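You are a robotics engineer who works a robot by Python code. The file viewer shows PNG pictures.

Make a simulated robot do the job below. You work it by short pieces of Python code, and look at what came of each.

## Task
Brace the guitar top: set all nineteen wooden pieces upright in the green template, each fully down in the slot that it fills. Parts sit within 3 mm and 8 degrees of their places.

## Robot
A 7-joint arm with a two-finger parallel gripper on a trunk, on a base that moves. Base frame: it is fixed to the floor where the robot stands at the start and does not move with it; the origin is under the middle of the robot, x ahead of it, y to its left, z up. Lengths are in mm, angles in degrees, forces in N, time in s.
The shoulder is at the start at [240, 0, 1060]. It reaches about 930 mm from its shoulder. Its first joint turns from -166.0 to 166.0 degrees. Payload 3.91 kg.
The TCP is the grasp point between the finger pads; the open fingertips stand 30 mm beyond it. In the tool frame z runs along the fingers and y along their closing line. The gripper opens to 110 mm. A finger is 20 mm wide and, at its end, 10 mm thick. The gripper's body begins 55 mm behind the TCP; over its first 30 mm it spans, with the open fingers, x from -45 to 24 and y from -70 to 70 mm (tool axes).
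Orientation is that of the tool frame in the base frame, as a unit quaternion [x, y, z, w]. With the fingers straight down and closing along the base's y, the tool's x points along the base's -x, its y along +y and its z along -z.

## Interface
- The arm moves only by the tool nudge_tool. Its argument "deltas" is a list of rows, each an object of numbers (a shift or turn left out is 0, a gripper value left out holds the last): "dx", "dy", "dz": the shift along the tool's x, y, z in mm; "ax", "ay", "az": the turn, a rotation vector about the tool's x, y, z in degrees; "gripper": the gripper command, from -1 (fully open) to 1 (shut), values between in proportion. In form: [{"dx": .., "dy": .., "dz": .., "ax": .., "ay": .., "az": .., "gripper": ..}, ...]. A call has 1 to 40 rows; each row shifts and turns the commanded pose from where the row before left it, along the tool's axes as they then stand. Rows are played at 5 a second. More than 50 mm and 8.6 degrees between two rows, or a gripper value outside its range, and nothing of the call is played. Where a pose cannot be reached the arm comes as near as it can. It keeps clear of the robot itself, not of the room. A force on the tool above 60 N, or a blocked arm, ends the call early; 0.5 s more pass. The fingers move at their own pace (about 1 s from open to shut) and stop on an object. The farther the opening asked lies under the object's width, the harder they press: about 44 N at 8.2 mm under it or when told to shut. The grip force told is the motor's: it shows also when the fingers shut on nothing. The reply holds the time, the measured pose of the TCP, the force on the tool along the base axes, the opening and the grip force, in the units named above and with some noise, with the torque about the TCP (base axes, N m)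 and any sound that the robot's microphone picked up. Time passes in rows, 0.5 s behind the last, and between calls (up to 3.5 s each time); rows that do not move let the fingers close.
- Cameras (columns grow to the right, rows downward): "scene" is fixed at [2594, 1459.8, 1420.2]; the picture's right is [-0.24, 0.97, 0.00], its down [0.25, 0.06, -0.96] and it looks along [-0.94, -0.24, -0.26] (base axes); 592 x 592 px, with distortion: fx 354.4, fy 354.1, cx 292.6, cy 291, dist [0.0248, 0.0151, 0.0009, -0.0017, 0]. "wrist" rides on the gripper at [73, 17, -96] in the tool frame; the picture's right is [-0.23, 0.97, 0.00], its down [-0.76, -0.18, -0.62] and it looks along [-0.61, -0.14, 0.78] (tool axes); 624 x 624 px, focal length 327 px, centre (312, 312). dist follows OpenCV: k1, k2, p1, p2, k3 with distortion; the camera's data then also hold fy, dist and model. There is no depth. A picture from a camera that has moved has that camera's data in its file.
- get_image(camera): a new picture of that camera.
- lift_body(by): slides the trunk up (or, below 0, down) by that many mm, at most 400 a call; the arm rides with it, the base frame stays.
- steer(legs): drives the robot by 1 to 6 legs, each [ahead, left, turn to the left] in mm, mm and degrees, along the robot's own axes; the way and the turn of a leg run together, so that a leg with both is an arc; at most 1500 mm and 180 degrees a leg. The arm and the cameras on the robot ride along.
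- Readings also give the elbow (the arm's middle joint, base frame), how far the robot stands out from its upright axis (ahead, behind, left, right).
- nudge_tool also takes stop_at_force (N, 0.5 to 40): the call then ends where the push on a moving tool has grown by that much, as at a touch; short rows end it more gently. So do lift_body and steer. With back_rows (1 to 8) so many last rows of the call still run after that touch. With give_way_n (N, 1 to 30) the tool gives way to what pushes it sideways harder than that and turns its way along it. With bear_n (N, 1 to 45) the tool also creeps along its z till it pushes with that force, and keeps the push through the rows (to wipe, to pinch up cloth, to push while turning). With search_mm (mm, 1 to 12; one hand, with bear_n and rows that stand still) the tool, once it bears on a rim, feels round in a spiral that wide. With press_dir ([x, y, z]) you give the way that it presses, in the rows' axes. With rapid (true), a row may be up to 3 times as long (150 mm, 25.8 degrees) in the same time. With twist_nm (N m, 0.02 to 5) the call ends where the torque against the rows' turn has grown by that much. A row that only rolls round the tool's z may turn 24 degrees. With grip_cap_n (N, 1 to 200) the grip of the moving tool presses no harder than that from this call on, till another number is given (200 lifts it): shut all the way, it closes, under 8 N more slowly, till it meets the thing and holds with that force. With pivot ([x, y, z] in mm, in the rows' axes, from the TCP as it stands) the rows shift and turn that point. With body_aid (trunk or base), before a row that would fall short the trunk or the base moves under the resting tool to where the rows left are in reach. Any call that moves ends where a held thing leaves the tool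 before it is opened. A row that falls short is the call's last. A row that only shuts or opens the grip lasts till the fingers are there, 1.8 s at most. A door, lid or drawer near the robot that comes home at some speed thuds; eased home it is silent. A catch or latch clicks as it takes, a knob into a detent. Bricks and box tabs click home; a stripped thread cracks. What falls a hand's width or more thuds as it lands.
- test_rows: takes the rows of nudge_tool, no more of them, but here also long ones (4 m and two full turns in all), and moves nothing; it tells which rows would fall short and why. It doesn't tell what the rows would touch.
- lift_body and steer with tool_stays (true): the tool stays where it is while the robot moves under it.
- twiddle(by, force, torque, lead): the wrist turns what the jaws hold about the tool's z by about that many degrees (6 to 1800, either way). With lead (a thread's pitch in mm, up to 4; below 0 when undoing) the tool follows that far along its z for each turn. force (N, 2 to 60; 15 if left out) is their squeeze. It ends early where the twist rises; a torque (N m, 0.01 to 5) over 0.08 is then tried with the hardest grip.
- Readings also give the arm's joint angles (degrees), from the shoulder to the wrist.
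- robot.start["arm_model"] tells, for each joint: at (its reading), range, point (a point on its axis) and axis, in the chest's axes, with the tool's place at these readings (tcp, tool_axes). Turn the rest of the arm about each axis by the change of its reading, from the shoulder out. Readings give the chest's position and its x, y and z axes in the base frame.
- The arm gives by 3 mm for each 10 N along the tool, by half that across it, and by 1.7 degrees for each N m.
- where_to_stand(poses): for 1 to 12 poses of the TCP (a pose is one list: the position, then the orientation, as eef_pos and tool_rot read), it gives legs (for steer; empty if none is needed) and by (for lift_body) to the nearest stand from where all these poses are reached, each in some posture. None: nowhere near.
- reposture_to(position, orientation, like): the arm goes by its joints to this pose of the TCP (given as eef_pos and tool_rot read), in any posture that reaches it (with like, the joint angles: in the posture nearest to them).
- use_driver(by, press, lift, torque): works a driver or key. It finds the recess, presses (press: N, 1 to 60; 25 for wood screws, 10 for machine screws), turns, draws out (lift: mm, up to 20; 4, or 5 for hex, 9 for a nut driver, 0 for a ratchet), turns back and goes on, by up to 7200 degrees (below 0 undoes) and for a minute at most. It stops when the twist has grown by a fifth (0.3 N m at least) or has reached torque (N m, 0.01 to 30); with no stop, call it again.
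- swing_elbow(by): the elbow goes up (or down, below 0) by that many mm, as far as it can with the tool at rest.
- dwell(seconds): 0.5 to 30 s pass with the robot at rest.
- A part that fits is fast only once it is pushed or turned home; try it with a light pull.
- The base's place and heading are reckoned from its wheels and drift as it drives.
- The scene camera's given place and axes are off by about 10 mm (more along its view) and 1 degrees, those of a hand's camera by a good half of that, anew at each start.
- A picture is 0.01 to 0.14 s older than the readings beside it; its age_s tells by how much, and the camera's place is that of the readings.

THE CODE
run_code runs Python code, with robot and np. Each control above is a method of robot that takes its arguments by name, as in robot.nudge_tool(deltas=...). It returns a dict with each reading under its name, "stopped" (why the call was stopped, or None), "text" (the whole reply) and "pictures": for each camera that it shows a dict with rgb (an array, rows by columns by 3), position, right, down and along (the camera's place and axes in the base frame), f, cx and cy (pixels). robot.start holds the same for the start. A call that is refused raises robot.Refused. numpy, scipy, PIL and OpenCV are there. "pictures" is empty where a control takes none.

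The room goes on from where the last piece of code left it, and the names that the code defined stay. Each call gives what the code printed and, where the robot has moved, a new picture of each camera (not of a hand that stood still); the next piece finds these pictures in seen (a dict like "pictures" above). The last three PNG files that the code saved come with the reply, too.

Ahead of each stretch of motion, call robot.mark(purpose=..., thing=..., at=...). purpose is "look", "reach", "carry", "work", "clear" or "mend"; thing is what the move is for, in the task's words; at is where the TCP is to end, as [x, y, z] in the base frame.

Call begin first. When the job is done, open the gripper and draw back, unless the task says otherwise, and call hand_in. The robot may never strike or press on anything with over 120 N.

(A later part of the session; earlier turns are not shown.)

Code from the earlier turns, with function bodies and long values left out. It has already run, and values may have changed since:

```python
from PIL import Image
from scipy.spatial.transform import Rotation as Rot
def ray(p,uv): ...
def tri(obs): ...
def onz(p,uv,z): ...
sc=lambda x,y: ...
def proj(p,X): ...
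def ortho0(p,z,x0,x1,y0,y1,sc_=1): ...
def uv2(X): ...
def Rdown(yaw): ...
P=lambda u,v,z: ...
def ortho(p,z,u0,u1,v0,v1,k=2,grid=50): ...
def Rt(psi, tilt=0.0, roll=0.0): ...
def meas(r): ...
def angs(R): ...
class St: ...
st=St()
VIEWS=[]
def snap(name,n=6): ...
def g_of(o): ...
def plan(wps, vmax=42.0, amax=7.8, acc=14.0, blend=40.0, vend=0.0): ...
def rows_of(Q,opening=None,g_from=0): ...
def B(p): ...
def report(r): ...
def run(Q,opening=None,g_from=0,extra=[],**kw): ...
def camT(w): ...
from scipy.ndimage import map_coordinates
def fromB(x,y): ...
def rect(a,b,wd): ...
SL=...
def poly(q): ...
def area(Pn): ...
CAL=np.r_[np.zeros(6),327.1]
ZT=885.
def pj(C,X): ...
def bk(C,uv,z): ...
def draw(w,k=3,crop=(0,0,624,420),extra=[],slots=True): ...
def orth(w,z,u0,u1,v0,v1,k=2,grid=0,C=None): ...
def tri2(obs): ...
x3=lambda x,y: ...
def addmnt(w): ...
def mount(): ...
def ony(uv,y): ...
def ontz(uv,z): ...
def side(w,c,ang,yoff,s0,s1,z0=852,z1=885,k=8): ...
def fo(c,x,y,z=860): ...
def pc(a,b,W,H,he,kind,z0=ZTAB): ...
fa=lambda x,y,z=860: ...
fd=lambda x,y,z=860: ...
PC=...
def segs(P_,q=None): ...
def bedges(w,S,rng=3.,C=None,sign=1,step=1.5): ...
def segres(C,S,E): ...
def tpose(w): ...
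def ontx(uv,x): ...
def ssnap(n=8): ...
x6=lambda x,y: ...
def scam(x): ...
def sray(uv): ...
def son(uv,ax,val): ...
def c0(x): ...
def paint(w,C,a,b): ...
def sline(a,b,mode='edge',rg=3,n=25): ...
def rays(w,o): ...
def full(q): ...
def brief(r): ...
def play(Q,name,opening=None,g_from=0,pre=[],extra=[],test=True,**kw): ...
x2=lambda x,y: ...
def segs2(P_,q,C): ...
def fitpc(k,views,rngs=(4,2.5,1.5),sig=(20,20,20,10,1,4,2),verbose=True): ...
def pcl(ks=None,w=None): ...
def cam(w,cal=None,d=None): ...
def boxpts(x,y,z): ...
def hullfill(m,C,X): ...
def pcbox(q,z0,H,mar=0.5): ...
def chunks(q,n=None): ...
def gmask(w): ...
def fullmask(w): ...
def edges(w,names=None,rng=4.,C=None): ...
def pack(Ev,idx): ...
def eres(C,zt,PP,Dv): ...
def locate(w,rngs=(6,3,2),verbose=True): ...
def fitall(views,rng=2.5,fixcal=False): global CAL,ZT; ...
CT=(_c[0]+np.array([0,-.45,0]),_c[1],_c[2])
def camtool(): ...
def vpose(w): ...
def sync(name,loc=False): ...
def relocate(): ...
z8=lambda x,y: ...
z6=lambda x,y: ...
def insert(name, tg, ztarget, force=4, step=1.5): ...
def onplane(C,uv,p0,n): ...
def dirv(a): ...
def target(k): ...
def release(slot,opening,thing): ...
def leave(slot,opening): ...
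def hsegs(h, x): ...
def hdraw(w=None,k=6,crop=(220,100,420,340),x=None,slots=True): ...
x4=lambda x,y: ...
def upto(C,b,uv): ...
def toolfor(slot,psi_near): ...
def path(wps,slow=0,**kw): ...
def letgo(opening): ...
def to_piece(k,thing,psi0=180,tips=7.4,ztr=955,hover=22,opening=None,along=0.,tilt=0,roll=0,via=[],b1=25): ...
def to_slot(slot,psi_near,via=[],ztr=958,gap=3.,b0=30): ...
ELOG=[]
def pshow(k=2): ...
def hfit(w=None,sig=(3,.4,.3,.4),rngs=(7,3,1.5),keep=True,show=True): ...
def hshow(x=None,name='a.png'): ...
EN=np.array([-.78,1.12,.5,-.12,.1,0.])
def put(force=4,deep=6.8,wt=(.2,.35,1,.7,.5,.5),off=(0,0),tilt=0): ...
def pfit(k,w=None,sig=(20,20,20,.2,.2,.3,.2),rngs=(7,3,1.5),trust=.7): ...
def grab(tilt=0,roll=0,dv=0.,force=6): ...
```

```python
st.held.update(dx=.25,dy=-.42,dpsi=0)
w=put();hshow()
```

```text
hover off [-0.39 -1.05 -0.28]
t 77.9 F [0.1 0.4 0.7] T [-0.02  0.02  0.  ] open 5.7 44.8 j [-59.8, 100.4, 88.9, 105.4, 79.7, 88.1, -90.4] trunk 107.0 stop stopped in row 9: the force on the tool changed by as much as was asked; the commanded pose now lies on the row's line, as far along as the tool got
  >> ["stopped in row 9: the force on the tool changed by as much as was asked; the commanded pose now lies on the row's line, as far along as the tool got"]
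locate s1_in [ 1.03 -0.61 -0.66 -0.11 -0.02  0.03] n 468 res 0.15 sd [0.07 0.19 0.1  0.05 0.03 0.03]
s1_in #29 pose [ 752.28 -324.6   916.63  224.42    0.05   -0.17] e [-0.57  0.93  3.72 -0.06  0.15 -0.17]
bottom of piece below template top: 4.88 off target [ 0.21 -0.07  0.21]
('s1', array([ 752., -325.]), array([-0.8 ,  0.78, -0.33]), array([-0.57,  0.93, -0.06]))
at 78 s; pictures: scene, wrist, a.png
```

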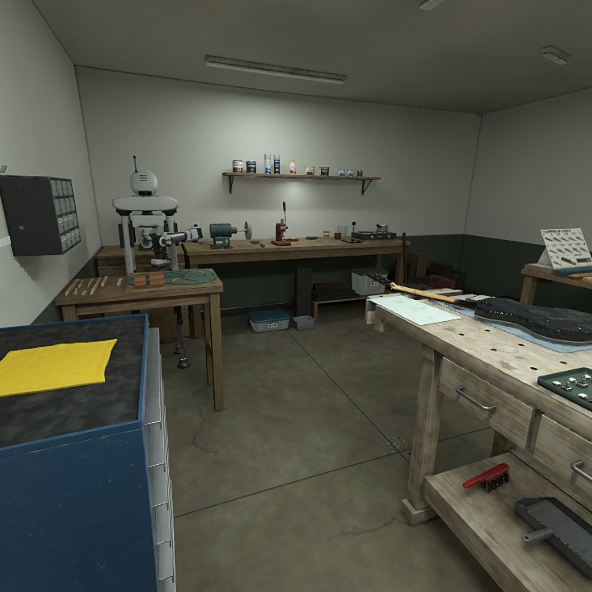

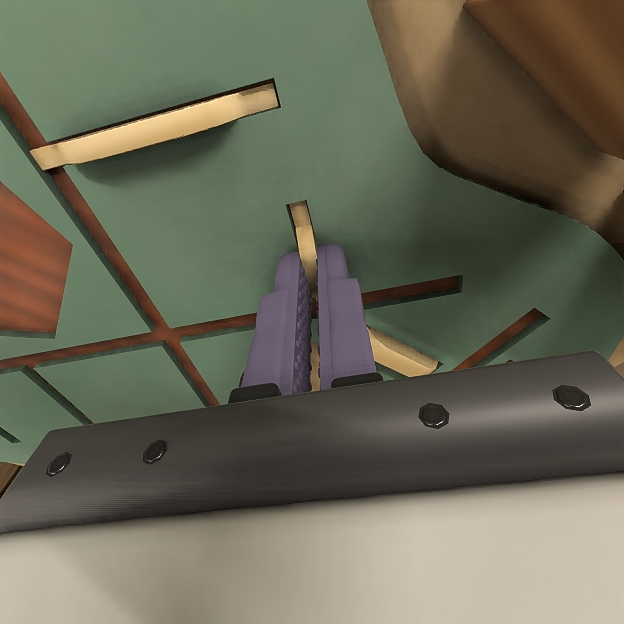

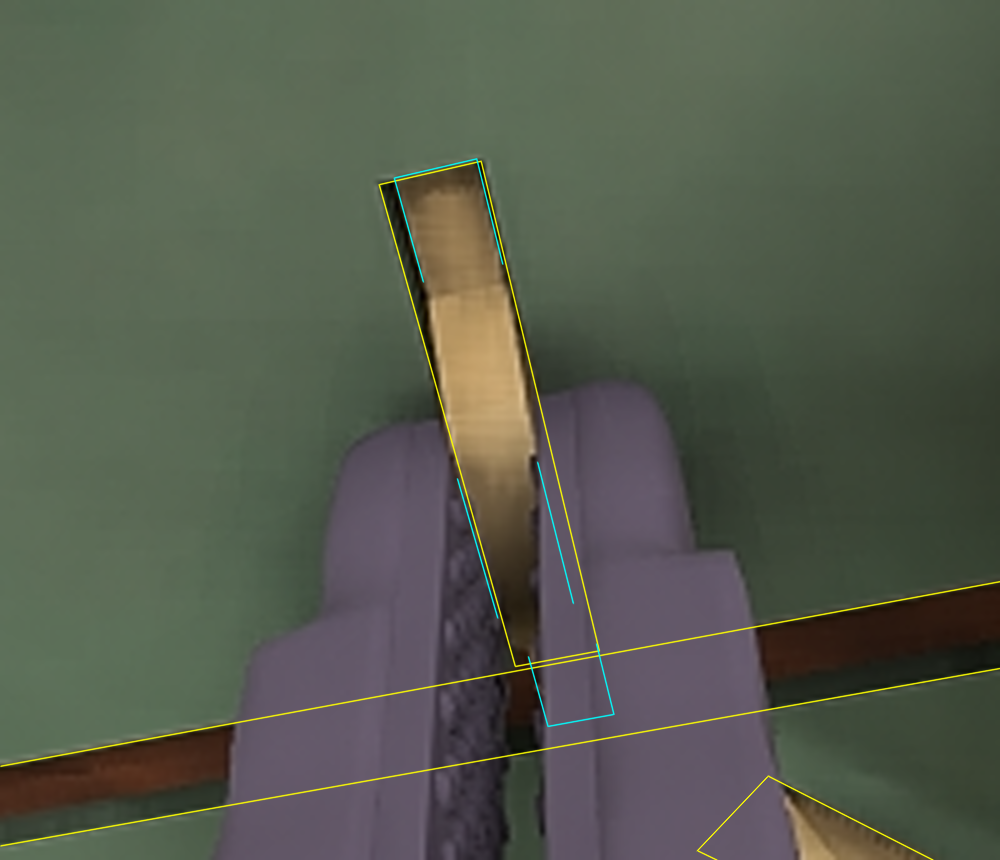

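```python
q=SL['t2'];q[:2]+=dirv(q[2])*5.2;q[3]+=10.4
old={k:target(k) if k!='bridge' else SL[k].copy() for k in SL};x_old=vpose(st.w)
for i in (18,19): locate(VIEWS[i])
fitall([VIEWS[i] for i in (0,1,2,3,4,8,9,10,13,17,18,20,21,24,25,28,29)],2)
for k in SL: print(k,(target(k) if k!='bridge' else SL[k]).round(2),((target(k) if k!='bridge' else SL[k])-old[k]).round(2))
print((vpose(st.w)-x_old).round(2))
t,M=mount();print(t+M@CAL[:3],CT[0],Rot.from_matrix(CT[1].T@M@Rot.from_rotvec(CAL[3:6],degrees=True).as_matrix()).as_rotvec(degrees=True))
```

```text
locate t1_hov [-0.07  0.1  -0.    0.03  0.03 -0.06] n 224 res 0.13 sd [0.26 0.19 0.34 0.07 0.06 0.06]
locate t1_grip [ 1.44  0.6   0.27  0.01  0.02 -0.03] n 145 res 0.09 sd [0.27 0.25 0.38 0.07 0.07 0.07]
CAL [ -0.74  -1.4    1.34   0.15  -0.08  -0.02 327.11] ZT 883.07
   A 719 0.15 [-0.35  0.21  0.26 -0.01  0.06 -0.06]
   B 2018 0.12 [-0.16 -0.84 -0.41 -0.   -0.01 -0.01]
   C 1708 0.13 [ 0.13  0.04  0.11 -0.07  0.01 -0.01]
   D 982 0.15 [ 0.25 -0.33  0.29  0.02 -0.05 -0.01]
   ha_hov 303 0.12 [-0.54  0.3   0.06 -0.03 -0.03  0.03]
   h1_hov 520 0.13 [-0.08  0.71  0.51 -0.03  0.    0.02]
   h1_in 467 0.14 [ 0.39 -0.93 -0.28  0.02  0.05 -0.03]
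   h1_rel 605 0.13 [-0.84  0.48 -0.43 -0.05 -0.03  0.08]
   f2_hov 456 0.16 [ 0.11  1.03  0.17  0.03  0.04 -0.06]
   f2_in 436 0.15 [-0.94  0.86 -0.8   0.08 -0.08 -0.03]
   t1_hov 224 0.12 [-0.25  0.22  0.16  0.02  0.02 -0.02]
   t1_hov 370 0.17 [ 0.23 -0.04  0.55 -0.07  0.01  0.  ]
   t1_in 337 0.18 [ 0.02 -0.    0.87 -0.02 -0.04 -0.02]
   s2_hov 662 0.14 [ 0.78 -0.69 -0.44  0.16  0.    0.05]
   s2_in 551 0.13 [ 0.4  -0.7   0.32 -0.08  0.04 -0.02]
   s1_hov 548 0.13 [ 0.26  0.54 -0.49  0.03  0.07  0.06]
   s1_in 468 0.13 [ 0.58 -0.84 -0.46 -0.09 -0.06  0.02]
tail [678.88 -18.31  -0.85  77.15  17.24] [-0.09 -0.36  0.03 -0.04 -0.01]
d1 [678.06 -70.35 -45.95  19.18  19.16] [-0.14 -0.34 -0.08 -0.01  0.08]
d2 [ 676.67 -167.22  -45.82   19.25   19.23] [-0.11 -0.24  0.13  0.17  0.12]
X1 [ 698.34 -257.61   44.15  366.28   10.3 ] [-0.2  -0.27 -0.02  0.05  0.09]
X2 [ 643.69 -247.95  -45.86  391.36   10.28] [-0.06 -0.24 -0.01 -0.16  0.07]
f1 [ 808.9  -195.58  -45.82   75.31    8.23] [-0.12 -0.25 -0.04  0.1   0.25]
f2 [ 768.52 -247.28  -45.82   93.24    8.03] [-0.15 -0.21 -0.    0.04 -0.  ]
f3 [ 543.81 -191.56 -135.91   75.1     8.17] [-0.07 -0.25 -0.06  0.13  0.01]
f4 [ 582.65 -244.44 -135.85   93.      8.16] [-0.08 -0.17  0.    0.02  0.08]
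s1 [ 751.83 -324.22   44.16   59.27    8.36] [-0.12 -0.17 -0.05  0.14  0.1 ]
s2 [ 596.99 -321.87  134.14   59.28    8.18] [-0.14 -0.16  0.03  0.1   0.05]
h1 [ 730.41 -392.2   -90.85   57.22   12.19] [-0.16 -0.19 -0.01 -0.03 -0.  ]
h2 [ 616.39 -390.43  -90.83   57.3    12.3 ] [-0.16 -0.12  0.    0.01 -0.  ]
trans [ 672.73 -434.29   -0.86  231.26   13.28] [-0.21 -0.15 -0.02  0.06  0.02]
flat [ 672.38 -458.28   -0.85  171.24   19.29] [-0.17 -0.15 -0.02 -0.02  0.  ]
neck [ 671.97 -489.31   -0.82   59.27   27.26] [-0.14 -0.14 -0.05 -0.01  0.01]
t1 [ 589.52 -105.36   44.14  131.12    8.29] [-0.07 -0.29 -0.01 -0.06 -0.01]
t2 [ 667.21 -127.53   44.15  211.76    8.37] [ 0.26  0.04 -0.03  0.9   0.14]
bridge [ 625.29 -193.85  643.37 -230.35  708.14 -231.41  727.34 -195.4 ] [-0.16 -0.19 -0.16 -0.16 -0.15 -0.26 -0.05 -0.29]
[-0.16 -0.2  -0.02 -0.01 -0.01  0.  ]
[ 73.06992984  16.63942371 -93.34296188] [ 73.06345181  16.05123475 -93.51160439] [-0.01793496 -0.02143873  0.0154827 ]
at 78 s; pictures: none, as the robot has not moved
```

```python
EN[:2]=[-.85,.92]
del PC['sB']
letgo(15)
w=to_piece('t2','longer tone bar',tips=8,along=22,via=[(680,-480,955,200)])
pfit('t2');pshow()
```

```text
t 78.7 F [-0.7  0.4  0.1] T [0.01 0.05 0.  ] open 15.0 0.0 j [-59.8, 100.3, 88.9, 105.4, 79.7, 88.1, -90.4] trunk 107.0 stop None
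  >> ['mean force: [-0.14, 0.01, 0.07]']
t 82.0 F [ 0.9 -0.1 -0.2] T [ 0.02 -0.    0.  ] open 15.0 0.1 j [-8.6, 103.0, 90.8, 104.4, 77.7, 86.1, -95.0] trunk 107.0 stop None
t2_hov #30 pose [ 617.22 -722.15  918.64  179.25    0.2     0.11] e [-1.83 -0.1   1.54 -0.02  0.3   0.11]
[ 596.2  -720.8    -0.85  209.5     6.8    13.5     2.4 ]
t2 [ 596.23 -720.37   -0.95  209.5     6.76   13.53    2.38] [102] 0.16
fit-map [ 0.03  0.43 -0.1 ]
at 82 s; pictures: scene, wrist, a.png
```

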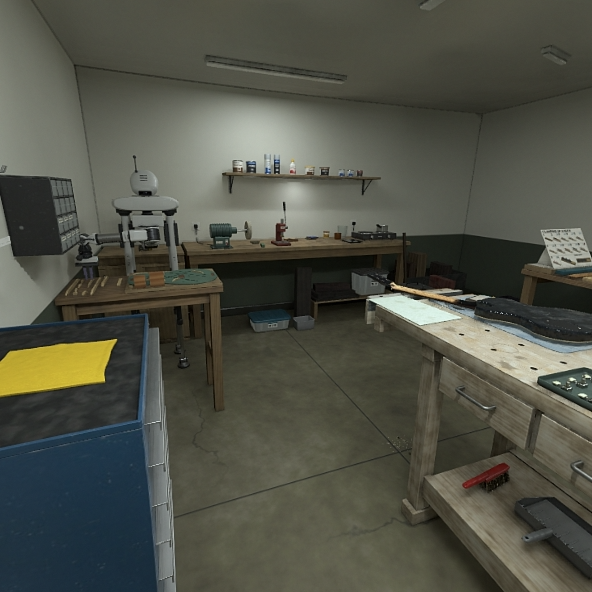

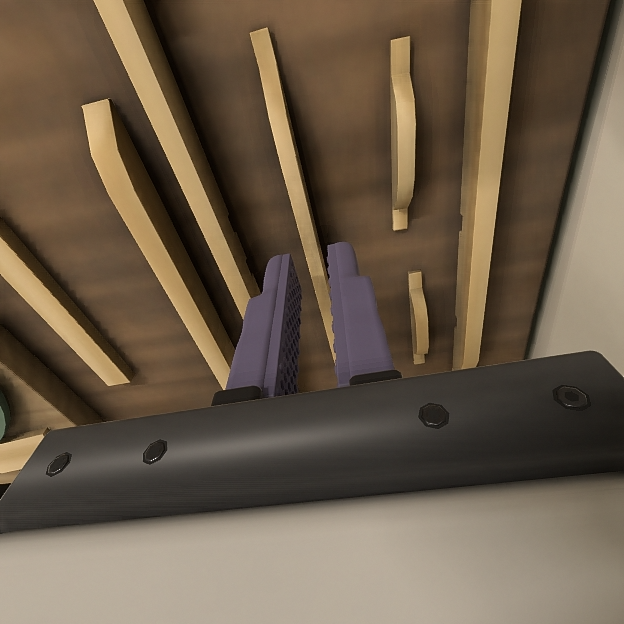

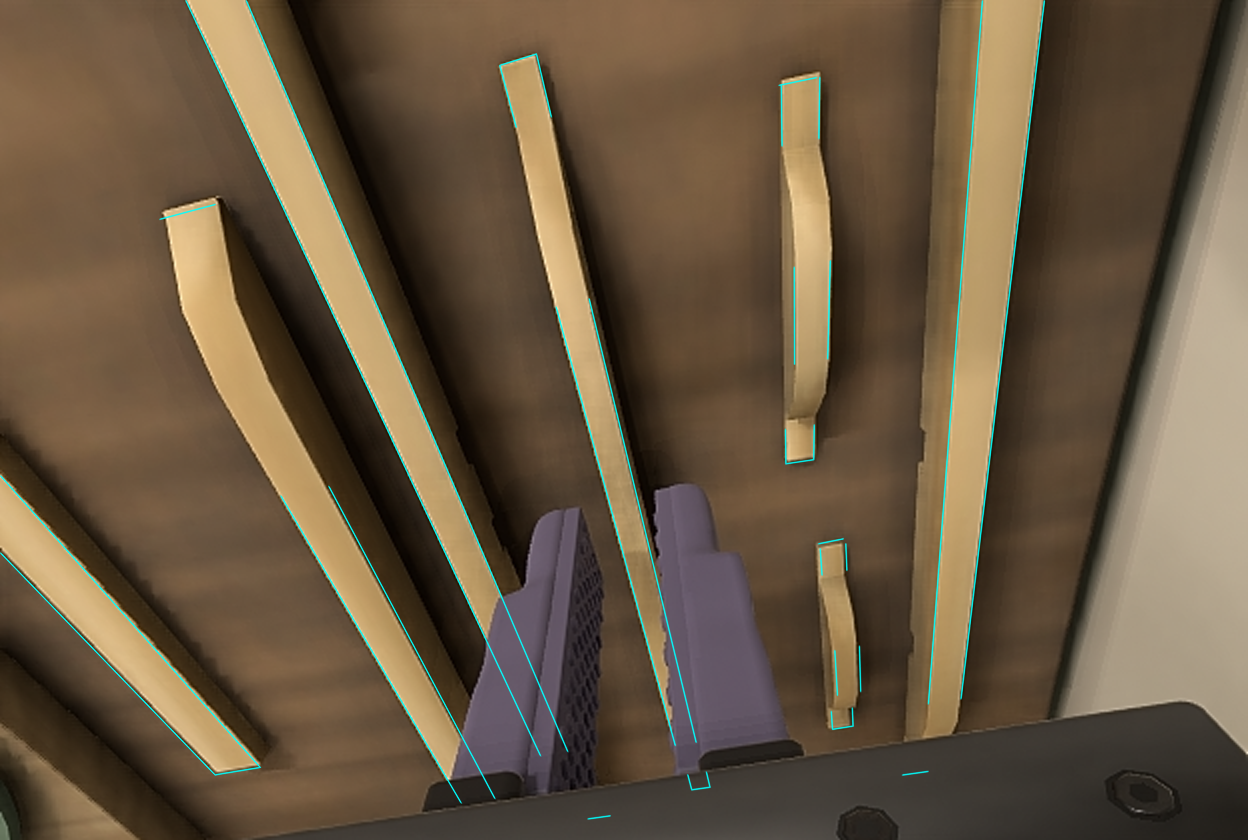

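```python
if grab():
    x=hfit();hshow(x,'c.png')
    w=to_slot('t2',224);x=hfit(keep=False);print((st.x-toolfor(*st.sl)).round(2));hshow()
    Image.fromarray(draw(w,2)).save('b.png')
```

```text
t 84.1 F [ 0.1  1.  -0.7] T [0.01 0.01 0.02] open 5.6 44.1 j [-8.5, 101.5, 92.9, 104.8, 79.7, 84.4, -95.2] trunk 107.0 stop None
  >> ['mean force: [0.05, 0.03, 0.14]']
t2_grip #31 pose [ 618.76 -722.46  896.07  179.24    0.16    0.02] e [-0.54 -0.43  1.23  0.05  0.31  0.04]
zb 38.1
held [-22.8   -0.4    0.16  38.26] [ 6 14  9  0  0 13  9] 0.18
t 89.0 F [ 0.4 -0.  -0.8] T [0.01 0.02 0.03] open 5.6 44.0 j [-85.0, 96.9, 85.3, 103.8, 82.2, 92.9, -64.0] trunk 107.0 stop None
locate t2_hov [-1.69  0.91 -0.81  0.   -0.03  0.04] n 371 res 0.16 sd [0.13 0.12 0.05 0.04 0.04 0.02]
t2_hov #32 pose [ 684.03 -112.45  925.97  224.28    0.      0.05] e [-0.63  0.36  2.3  -0.15  0.1   0.05]
wanted [ 683.81 -111.89  924.17  224.31    0.      0.  ]
held [-22.81  -0.27   0.1   37.91] [ 6 13  8  0  0 13  8] 0.17
[ 0.22 -0.56  1.3  -0.03  0.    0.05]
at 89 s; pictures: scene, wrist, c.png, a.png, b.png
```

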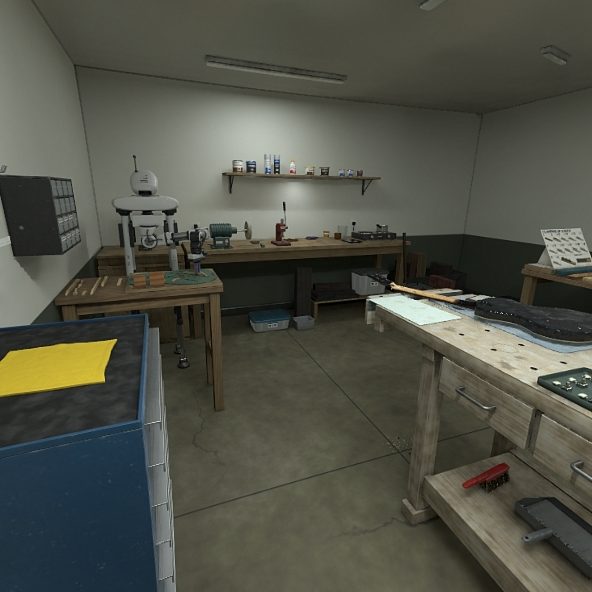

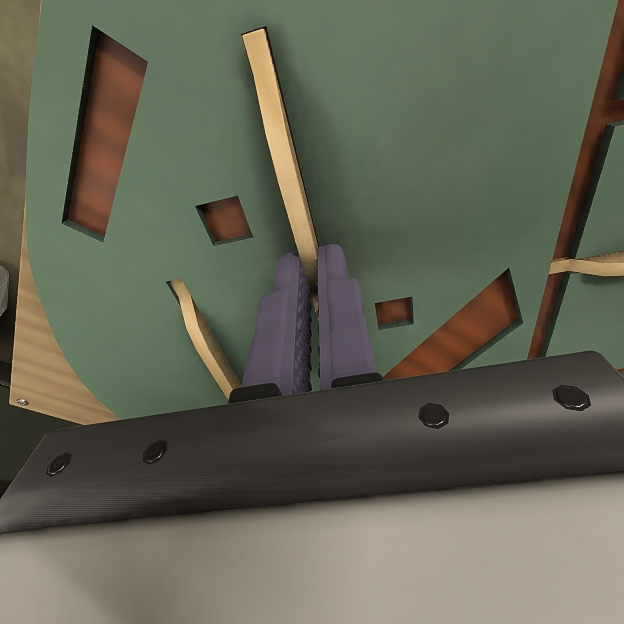

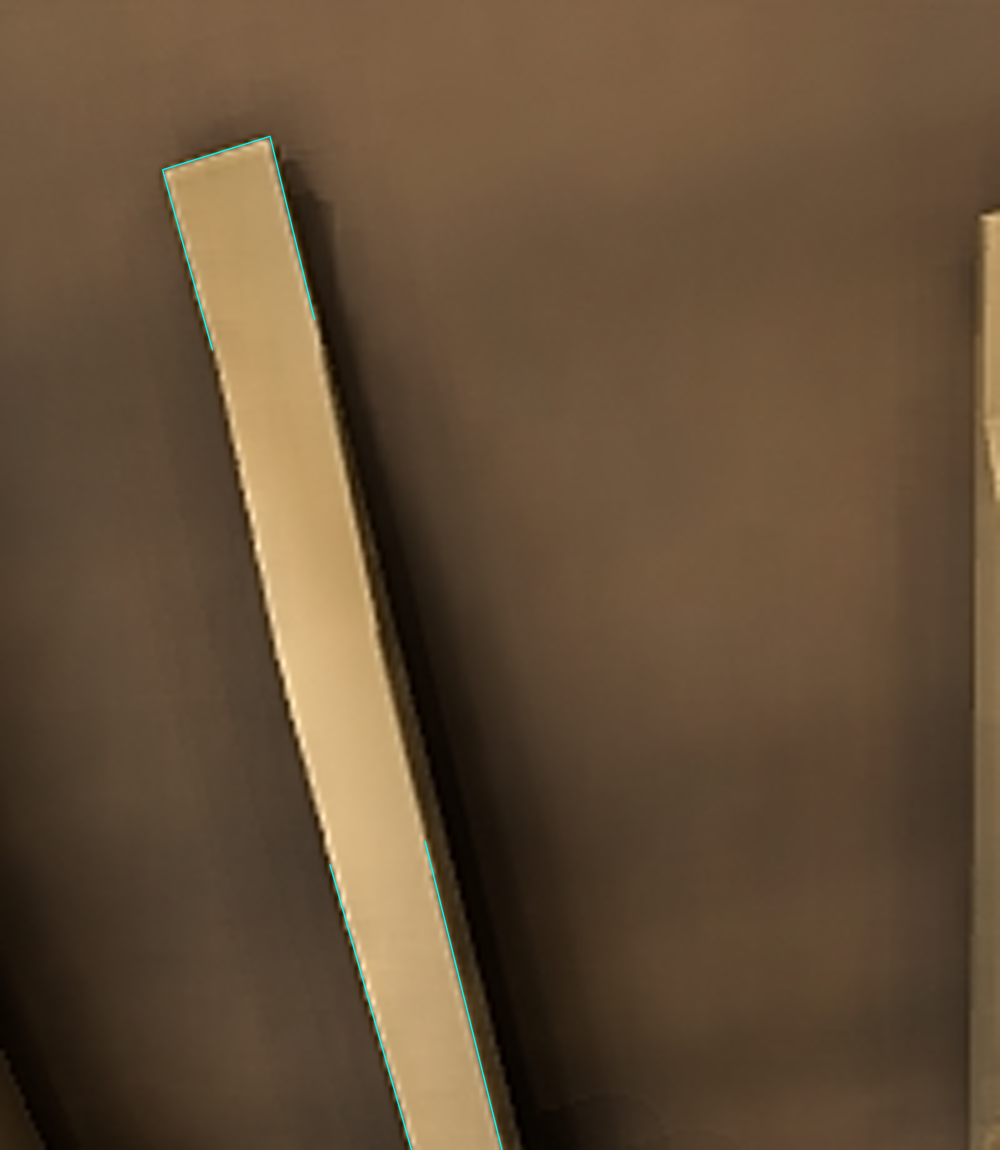

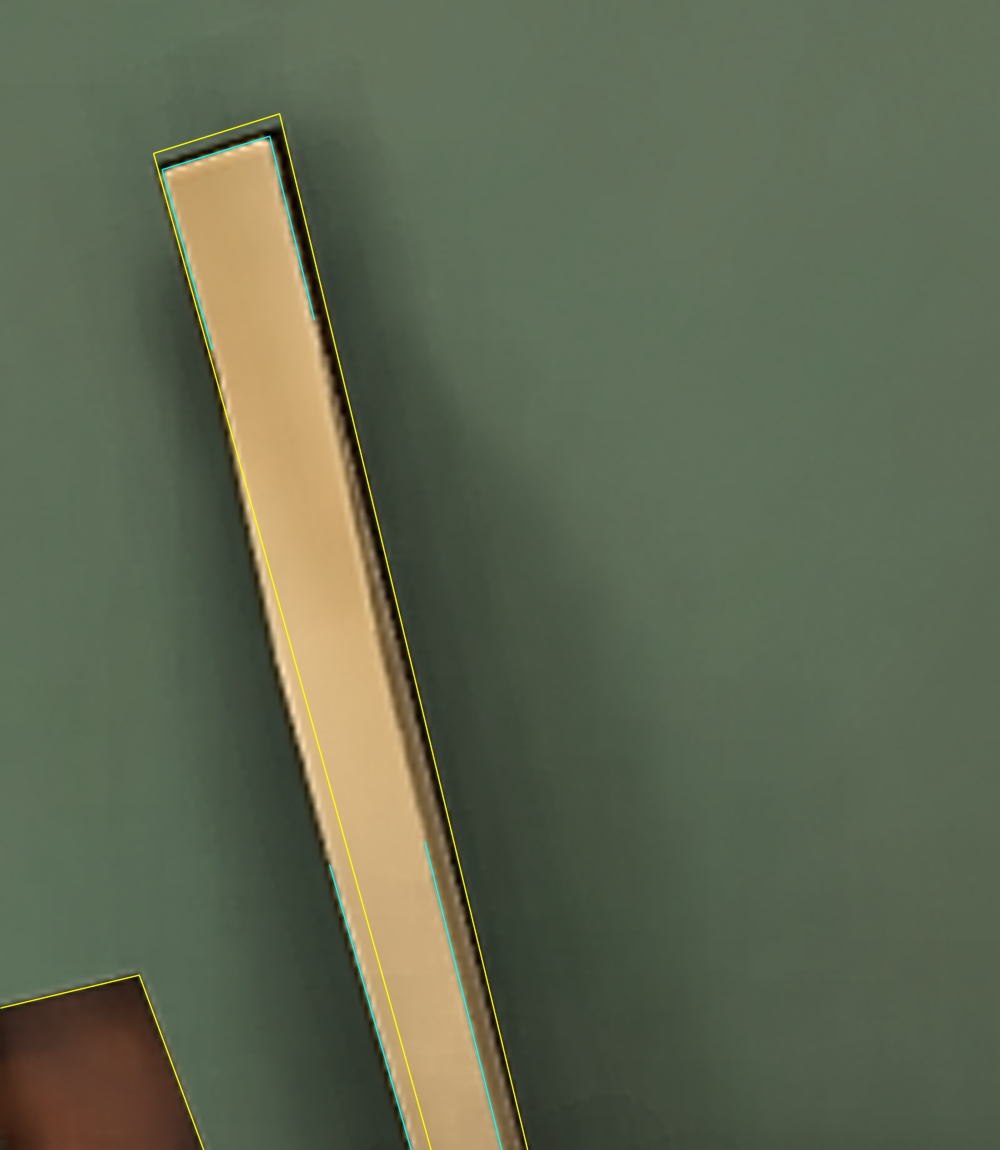

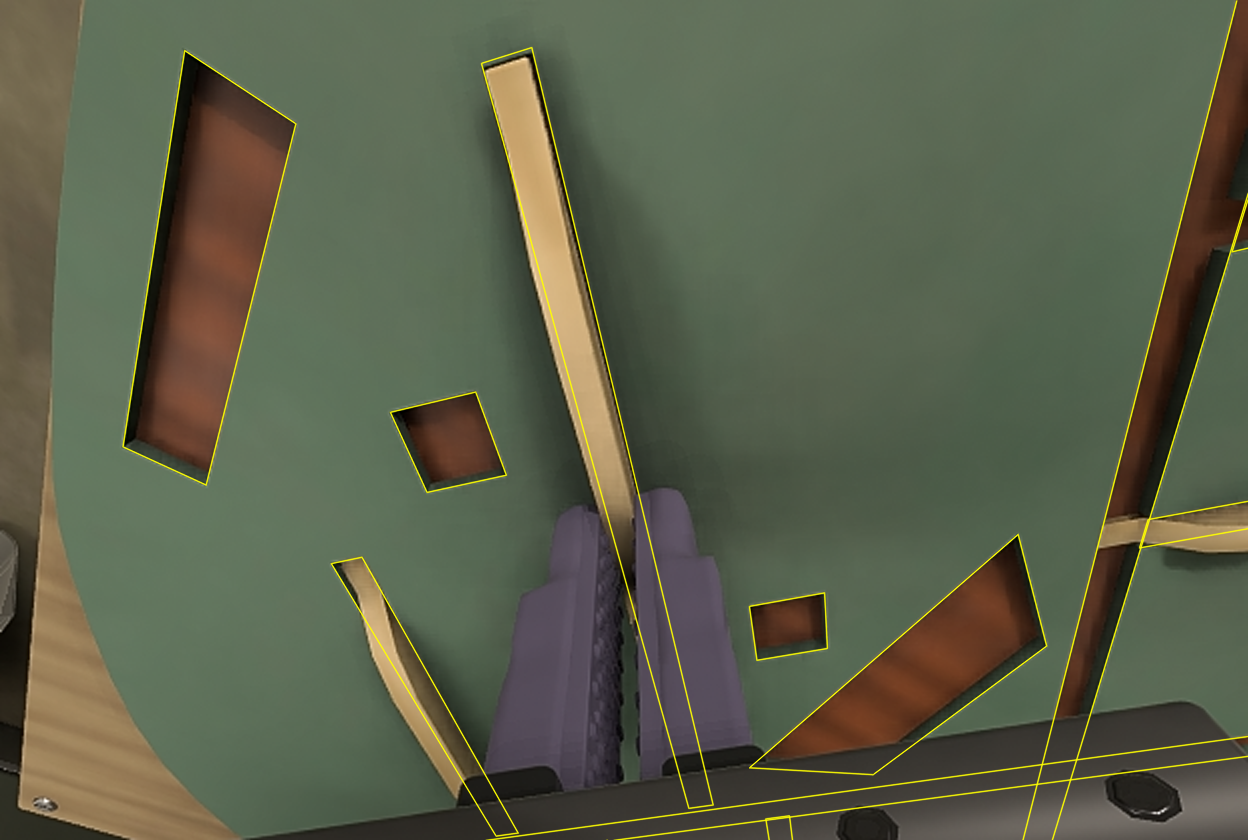

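```python
q=SL['t2'];q[:2]-=dirv(q[2])*.33;q[3]-=.66
st.held.update(dy=-.33,dpsi=.11)
w=put();hshow()
```

```text
hover off [ 0.49 -0.36  0.02]
t 91.5 F [ 0.5 -0.3  0.8] T [ 0.05 -0.01 -0.08] open 5.6 44.2 j [-85.0, 96.3, 86.1, 104.1, 83.0, 92.2, -64.1] trunk 105.0 stop stopped in row 9: the force on the tool changed by as much as was asked; the commanded pose now lies on the row's line, as far along as the tool got
  >> ["stopped in row 9: the force on the tool changed by as much as was asked; the commanded pose now lies on the row's line, as far along as the tool got"]
locate t2_in [-1.27  0.55 -0.36 -0.06  0.01  0.01] n 333 res 0.17 sd [0.12 0.13 0.06 0.04 0.04 0.02]
t2_in #33 pose [ 683.88 -112.49  917.37  224.2     0.12    0.04] e [-0.47  0.31  5.3  -0.19  0.22  0.04]
bottom of piece below template top: 3.8 off target [ 0.34 -0.41 -0.05]
('t2', array([ 684., -112.]), array([-0.63,  0.36, -0.15]), array([-0.47,  0.31, -0.19]))
at 91 s; pictures: scene, wrist, a.png
```

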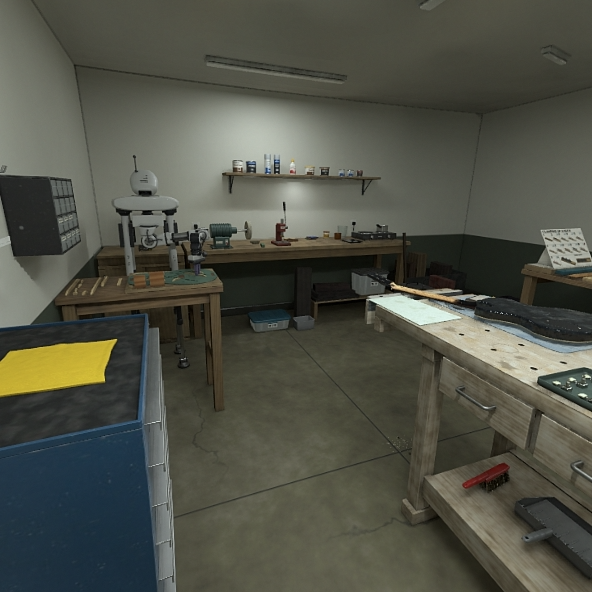

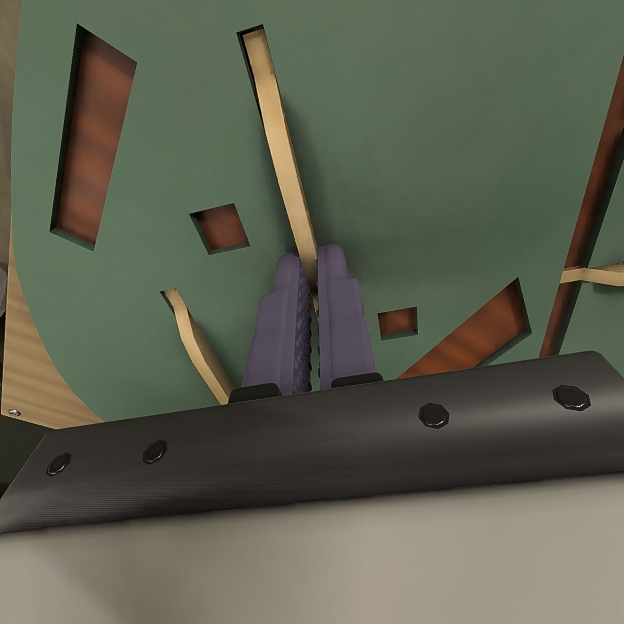

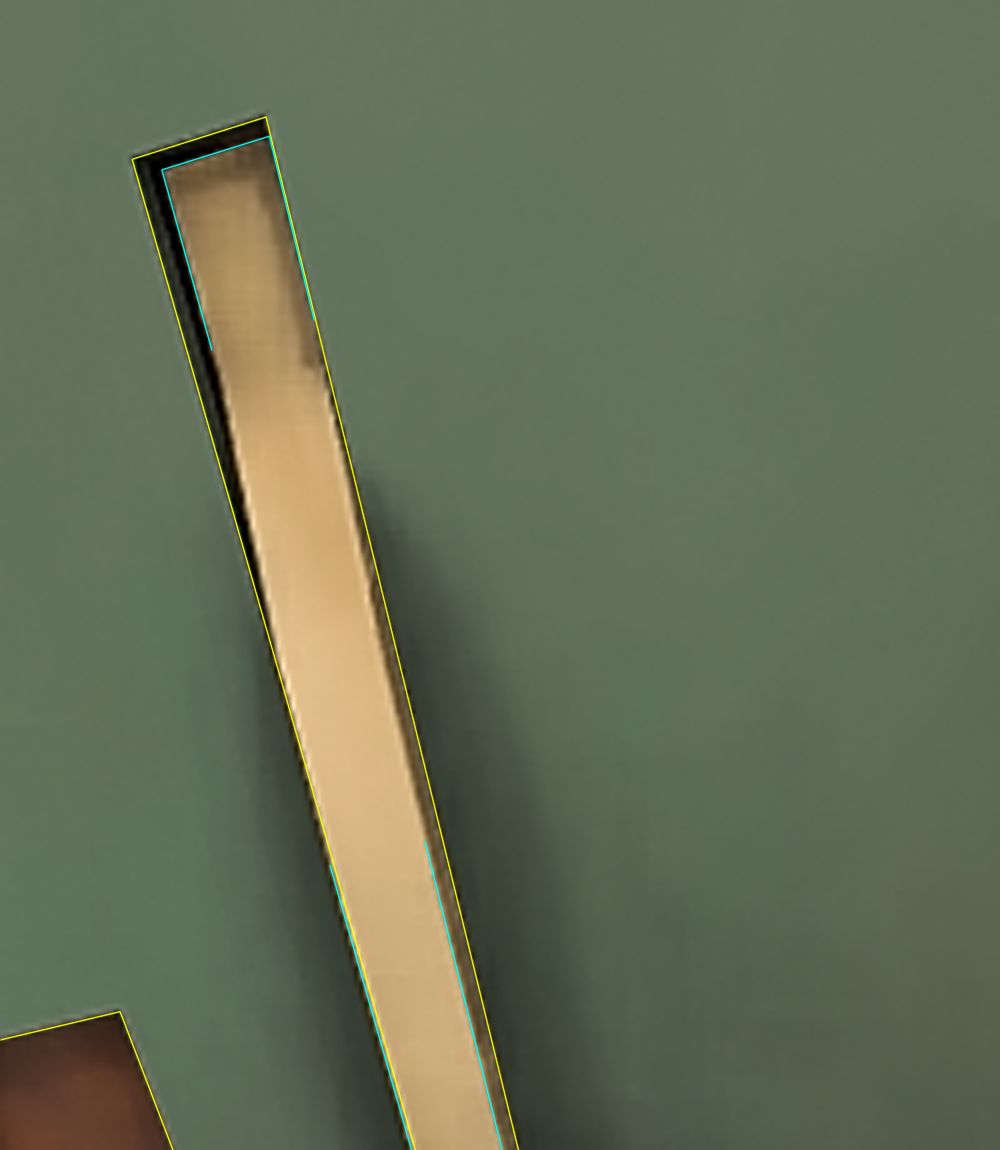

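```python
def letgo(opening):
    global EN
    EN[:2]=EN[:2]*.55+st.e[:2]*.45;st.p[2]=st.x[2]-EN[2]-.3;st.e=st.x-np.r_[st.p,st.a]
    slot=st.sl[0];robot.mark(purpose='clear',thing=st.gr['thing'],at=B(st.x[:3]))
    rows=leave(slot,opening);r=robot.nudge_tool(deltas=rows);st.r=r;brief(r);print('EN',EN.round(2))
for k in ('fSa','fSb'): print(PC[k]['q'].round(2));pfit(k,VIEWS[30],trust=.3)
del PC['t2']
letgo(14)
w=to_piece('fSa','short finger brace',tips=8,hover=24)
pfit('fSa');pshow()
```

```text
[ 549.2 -771.3   -0.2   73.6    6.8   13.5    2.4]
fSa [ 548.16 -770.44   -0.56   73.29    6.96   13.48    1.52] [52] 0.2
fit-map [-1.04  0.86 -0.36]
[ 649.35 -767.55   -4.57   73.6     6.8    13.5     2.4 ]
fSb [ 649.99 -767.74   -4.46   73.6     6.84   13.96    2.32] [56] 0.18
fit-map [ 0.64 -0.19  0.11]
t 92.2 F [-1.  -0.5  0.2] T [-0.03  0.01 -0.01] open 13.7 0.0 j [-85.0, 96.3, 86.1, 104.1, 83.0, 92.2, -64.1] trunk 105.0 stop None
  >> ['mean force: [-0.26, -0.12, 0.11]']
EN [-0.68  0.65  0.5  -0.12  0.1   0.  ]
t 96.7 F [-0.6 -0.8  1. ] T [-0.01  0.01  0.02] open 13.7 0.0 j [0.5, 105.2, 92.1, 106.0, 75.8, 83.8, -105.4] trunk 105.0 stop None
fSa_hov #34 pose [ 547.02 -771.37  919.82  179.61   -0.12    0.01] e [-2.13 -0.03  0.72 -0.13 -0.02  0.01]
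[ 548.47 -770.69   -0.38   73.6     6.8    13.5     2.4 ]
fSa [ 548.   -770.89   -0.56   73.43    6.79   13.48    2.32] [46] 0.16
fit-map [-0.47 -0.2  -0.18]
at 97 s; pictures: scene, wrist, a.png
```

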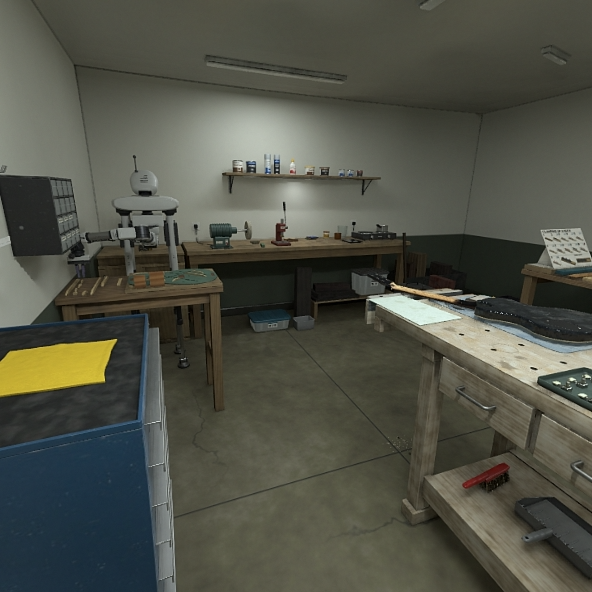

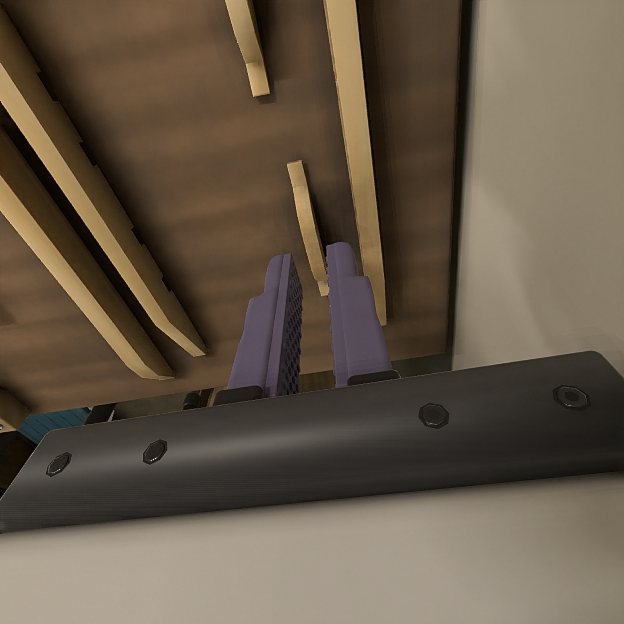

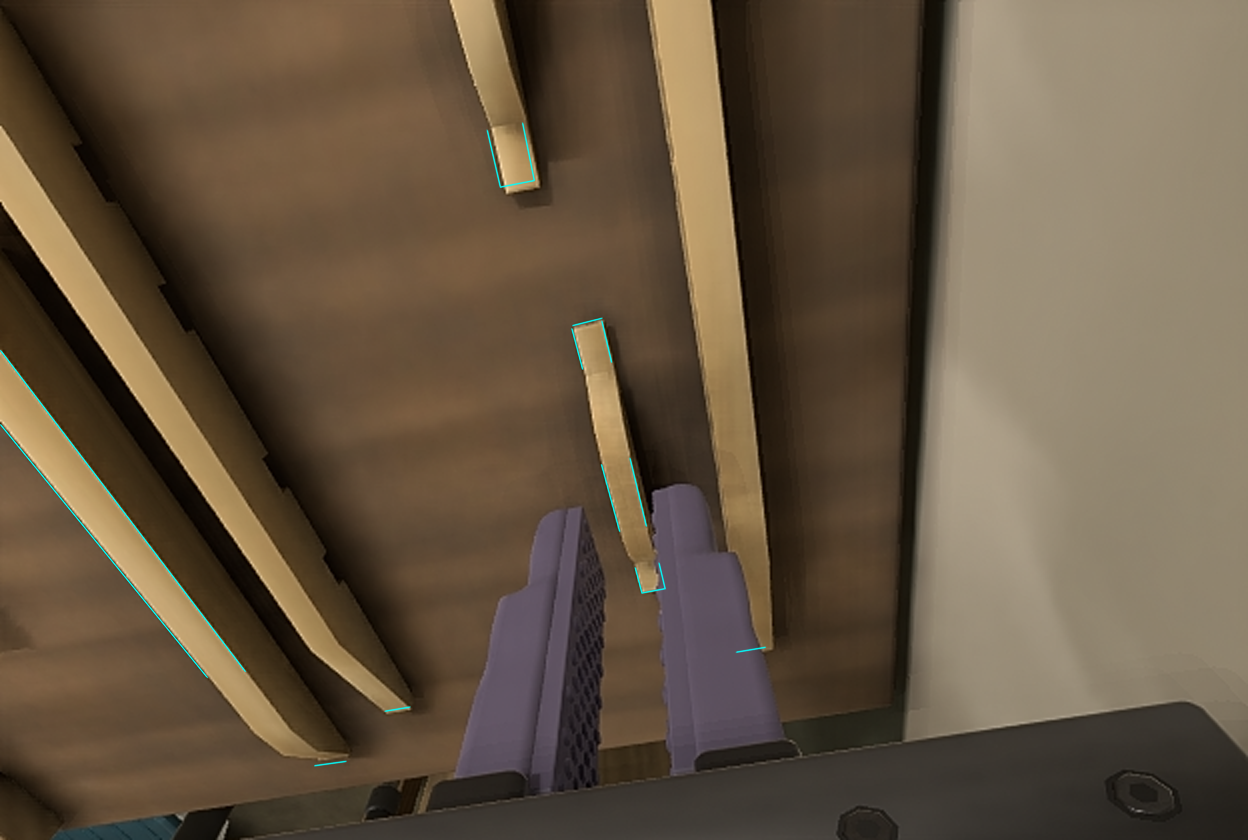

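```python
def hend(w=None):
    # profile across the near end: shows where top edge and foot of the end face lie
    w=w or st.w;h=st.held;g=w['rgb'].astype(float)@np.array([.5,.4,.1]);xs=np.arange(-2.5,2.51,.25);o=[]
    for y in np.linspace(-h['W']/2+1.2,h['W']/2-1.2,12):
        uv=pj(CT,np.c_[h['dx']+h['L']/2+xs,np.full(len(xs),y+h['dy']),np.full(len(xs),h['zb']-h['he'])]);o.append(map_coordinates(g,[uv[:,1],uv[:,0]],order=1))
    print('end profile (0 at index 10; face spans %.2f mm)'%(h['he']*(73-h['dx']-h['L']/2)/(93.5+h['zb'])),np.mean(o,0).round().astype(int))
if grab():
    x=hfit();hend();hshow(x,'c.png')
    w=to_slot('f3',224);x=hfit(keep=False);hend();print((st.x-toolfor(*st.sl)).round(2));hshow()
```

```text
t 99.0 F [-0.8 -0.8 -0.1] T [-0.02 -0.01  0.  ] open 5.6 44.4 j [0.7, 103.7, 94.4, 106.6, 78.0, 81.9, -106.0] trunk 105.0 stop None
  >> ['mean force: [0.03, 0.01, -0.04]']
fSa_grip #35 pose [ 546.38 -770.55  894.42  179.57   -0.13   -0.03] e [-2.99  1.03 -0.62 -0.08 -0.06 -0.03]
zb 37.38
held [ 1.92 -0.05  0.03 37.45] [6 0 9 0 0 0 9] 0.28
end profile (0 at index 10; face spans 0.63 mm) [155 156 157 156 156 156 155 158 165 157 130 113  94  73  70  73  74  75  77  79  81]
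t 103.7 F [-0.1 -0.   0.3] T [-0.04  0.05 -0.02] open 5.6 44.4 j [-102.2, 95.2, 80.4, 135.2, 79.4, 92.9, -78.3] trunk 105.0 stop None
locate f3_hov [-0.62  0.72  0.09 -0.11 -0.01  0.  ] n 285 res 0.19 sd [0.18 0.14 0.13 0.05 0.07 0.02]
f3_hov #36 pose [ 543.53 -192.34  923.47  224.1    -0.13   -0.17] e [ 0.39  1.23  0.52 -0.14 -0.03 -0.17]
wanted [ 542.46 -192.93  923.45  224.12    0.      0.  ]
held [ 2.2  -0.02  0.04 37.31] [6 0 8 0 0 0 8] 0.47
end profile (0 at index 10; face spans 0.63 mm) [173 173 173 173 172 171 170 175 186 180 143 116  86  43  53  86  94  92  91  91  93]
[ 1.06  0.59 -0.48 -0.02 -0.13 -0.17]
at 104 s; pictures: scene, wrist, c.png, a.png
```

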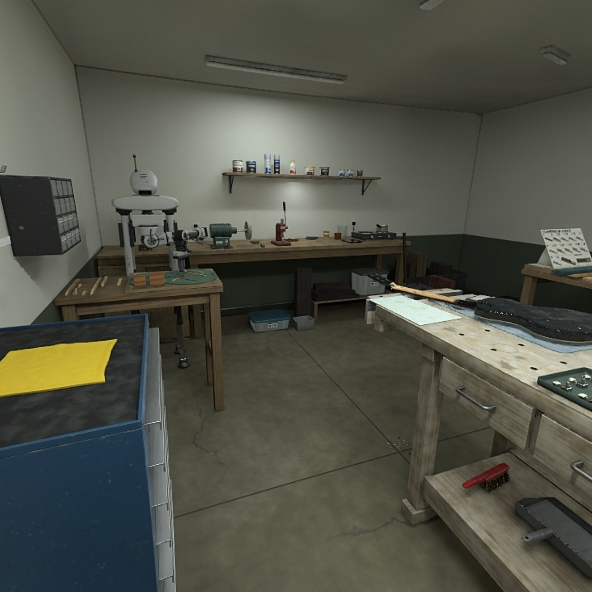

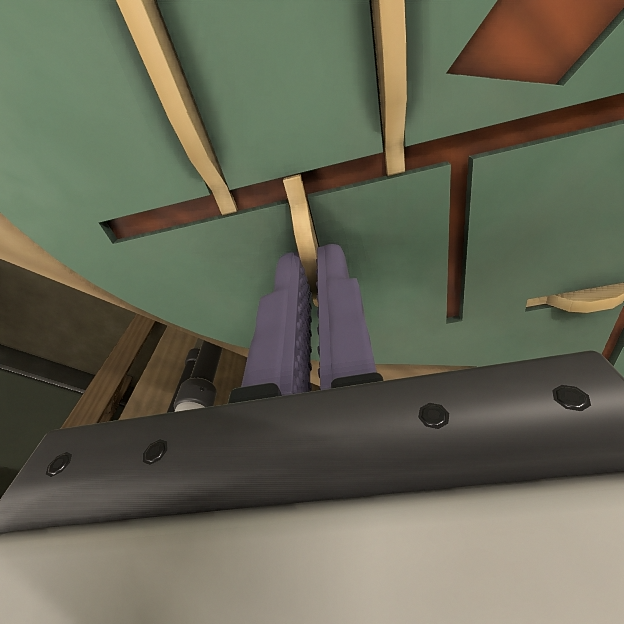

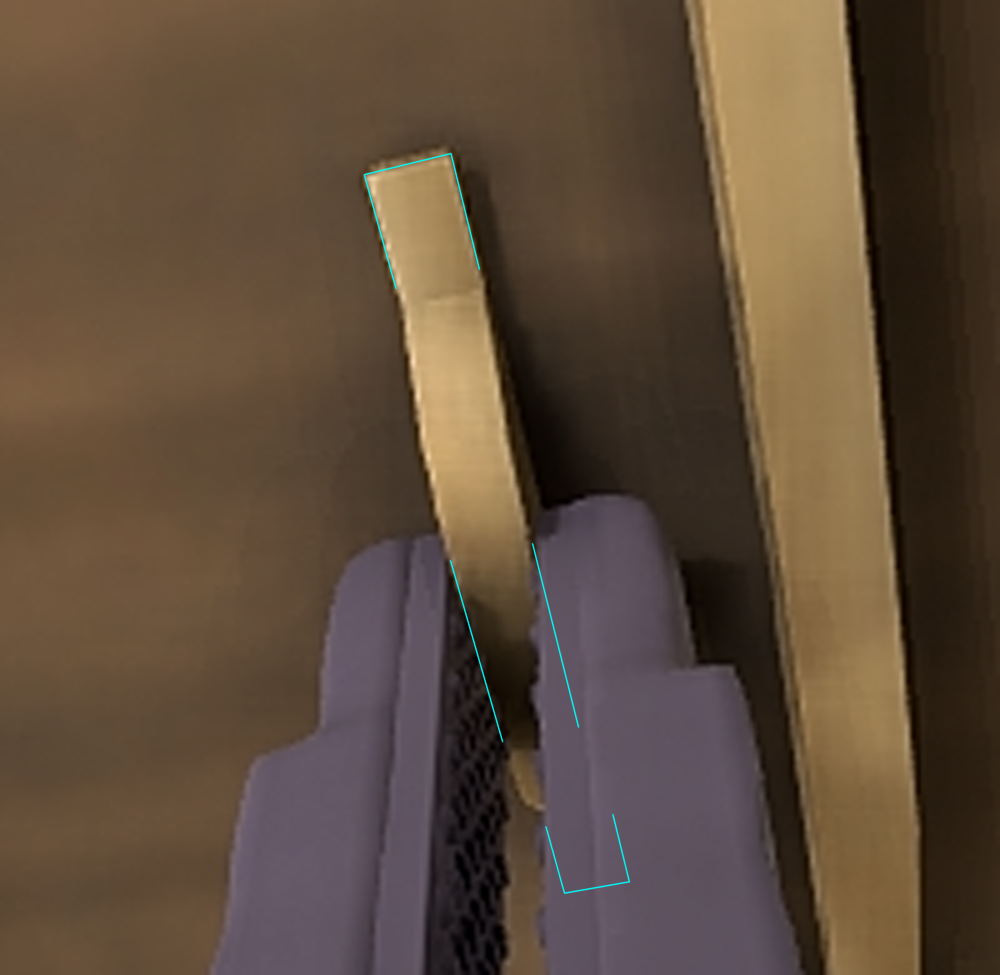

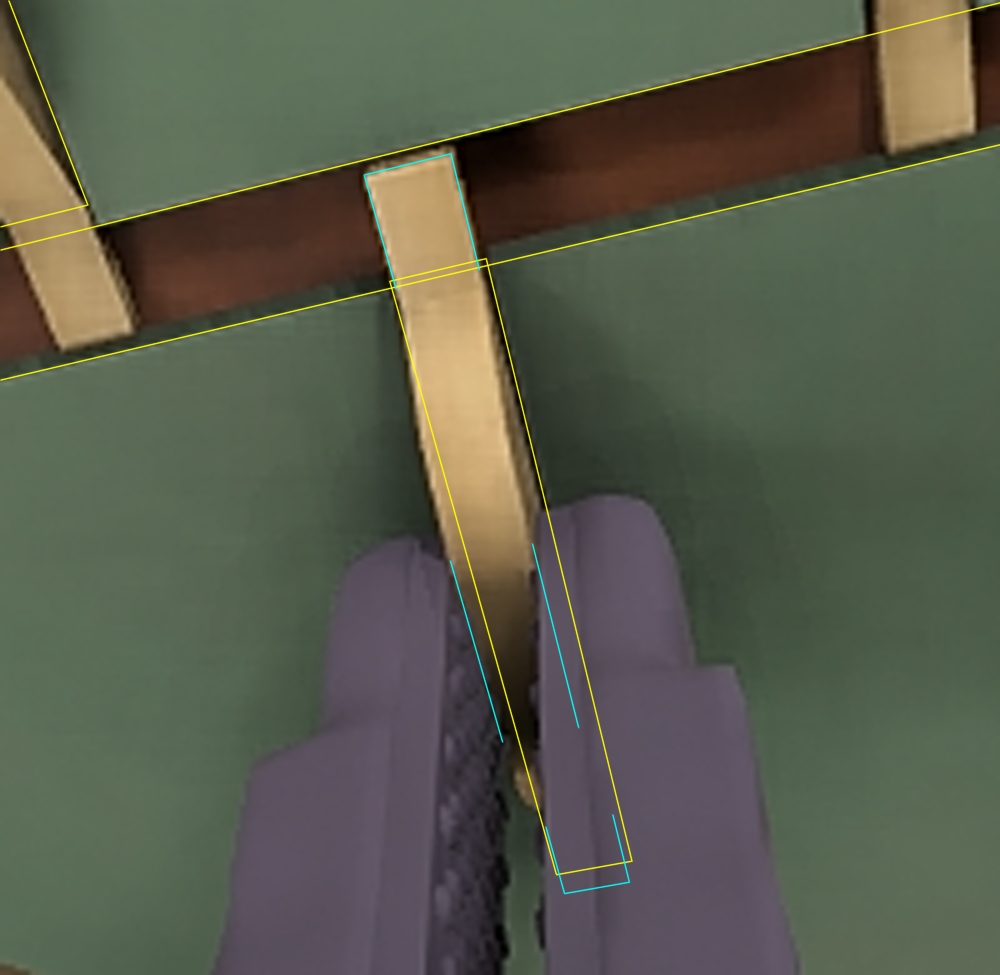

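```python
st.held.update(dx=1.87,dy=-.08,dpsi=0.03)
w=put(wt=(.35,.35,1,.7,.5,.5));hshow()
```

```text
hover off [ 1.01  0.58 -0.01]
t 105.6 F [-0.2  0.2  0.2] T [-0.01 -0.    0.04] open 5.6 44.3 j [-102.2, 94.8, 81.3, 135.5, 80.3, 92.4, -78.4] trunk 103.0 stop stopped in row 7: the force on the tool changed by as much as was asked; the commanded pose now lies on the row's line, as far along as the tool got
  >> ["stopped in row 7: the force on the tool changed by as much as was asked; the commanded pose now lies on the row's line, as far along as the tool got"]
locate f3_in [-0.02  0.1  -0.63  0.02 -0.04  0.01] n 272 res 0.16 sd [0.23 0.13 0.13 0.05 0.09 0.02]
f3_in #37 pose [ 543.15 -193.05  917.29  224.11   -0.09   -0.2 ] e [ 0.32  0.73  4.16 -0.14  0.01 -0.2 ]
bottom of piece below template top: 3.16 off target [ 0.63 -0.13 -0.01]
('f3', array([ 543., -193.]), array([ 0.39,  1.23, -0.14]), array([ 0.32,  0.73, -0.14]))
at 106 s; pictures: scene, wrist, a.png
```

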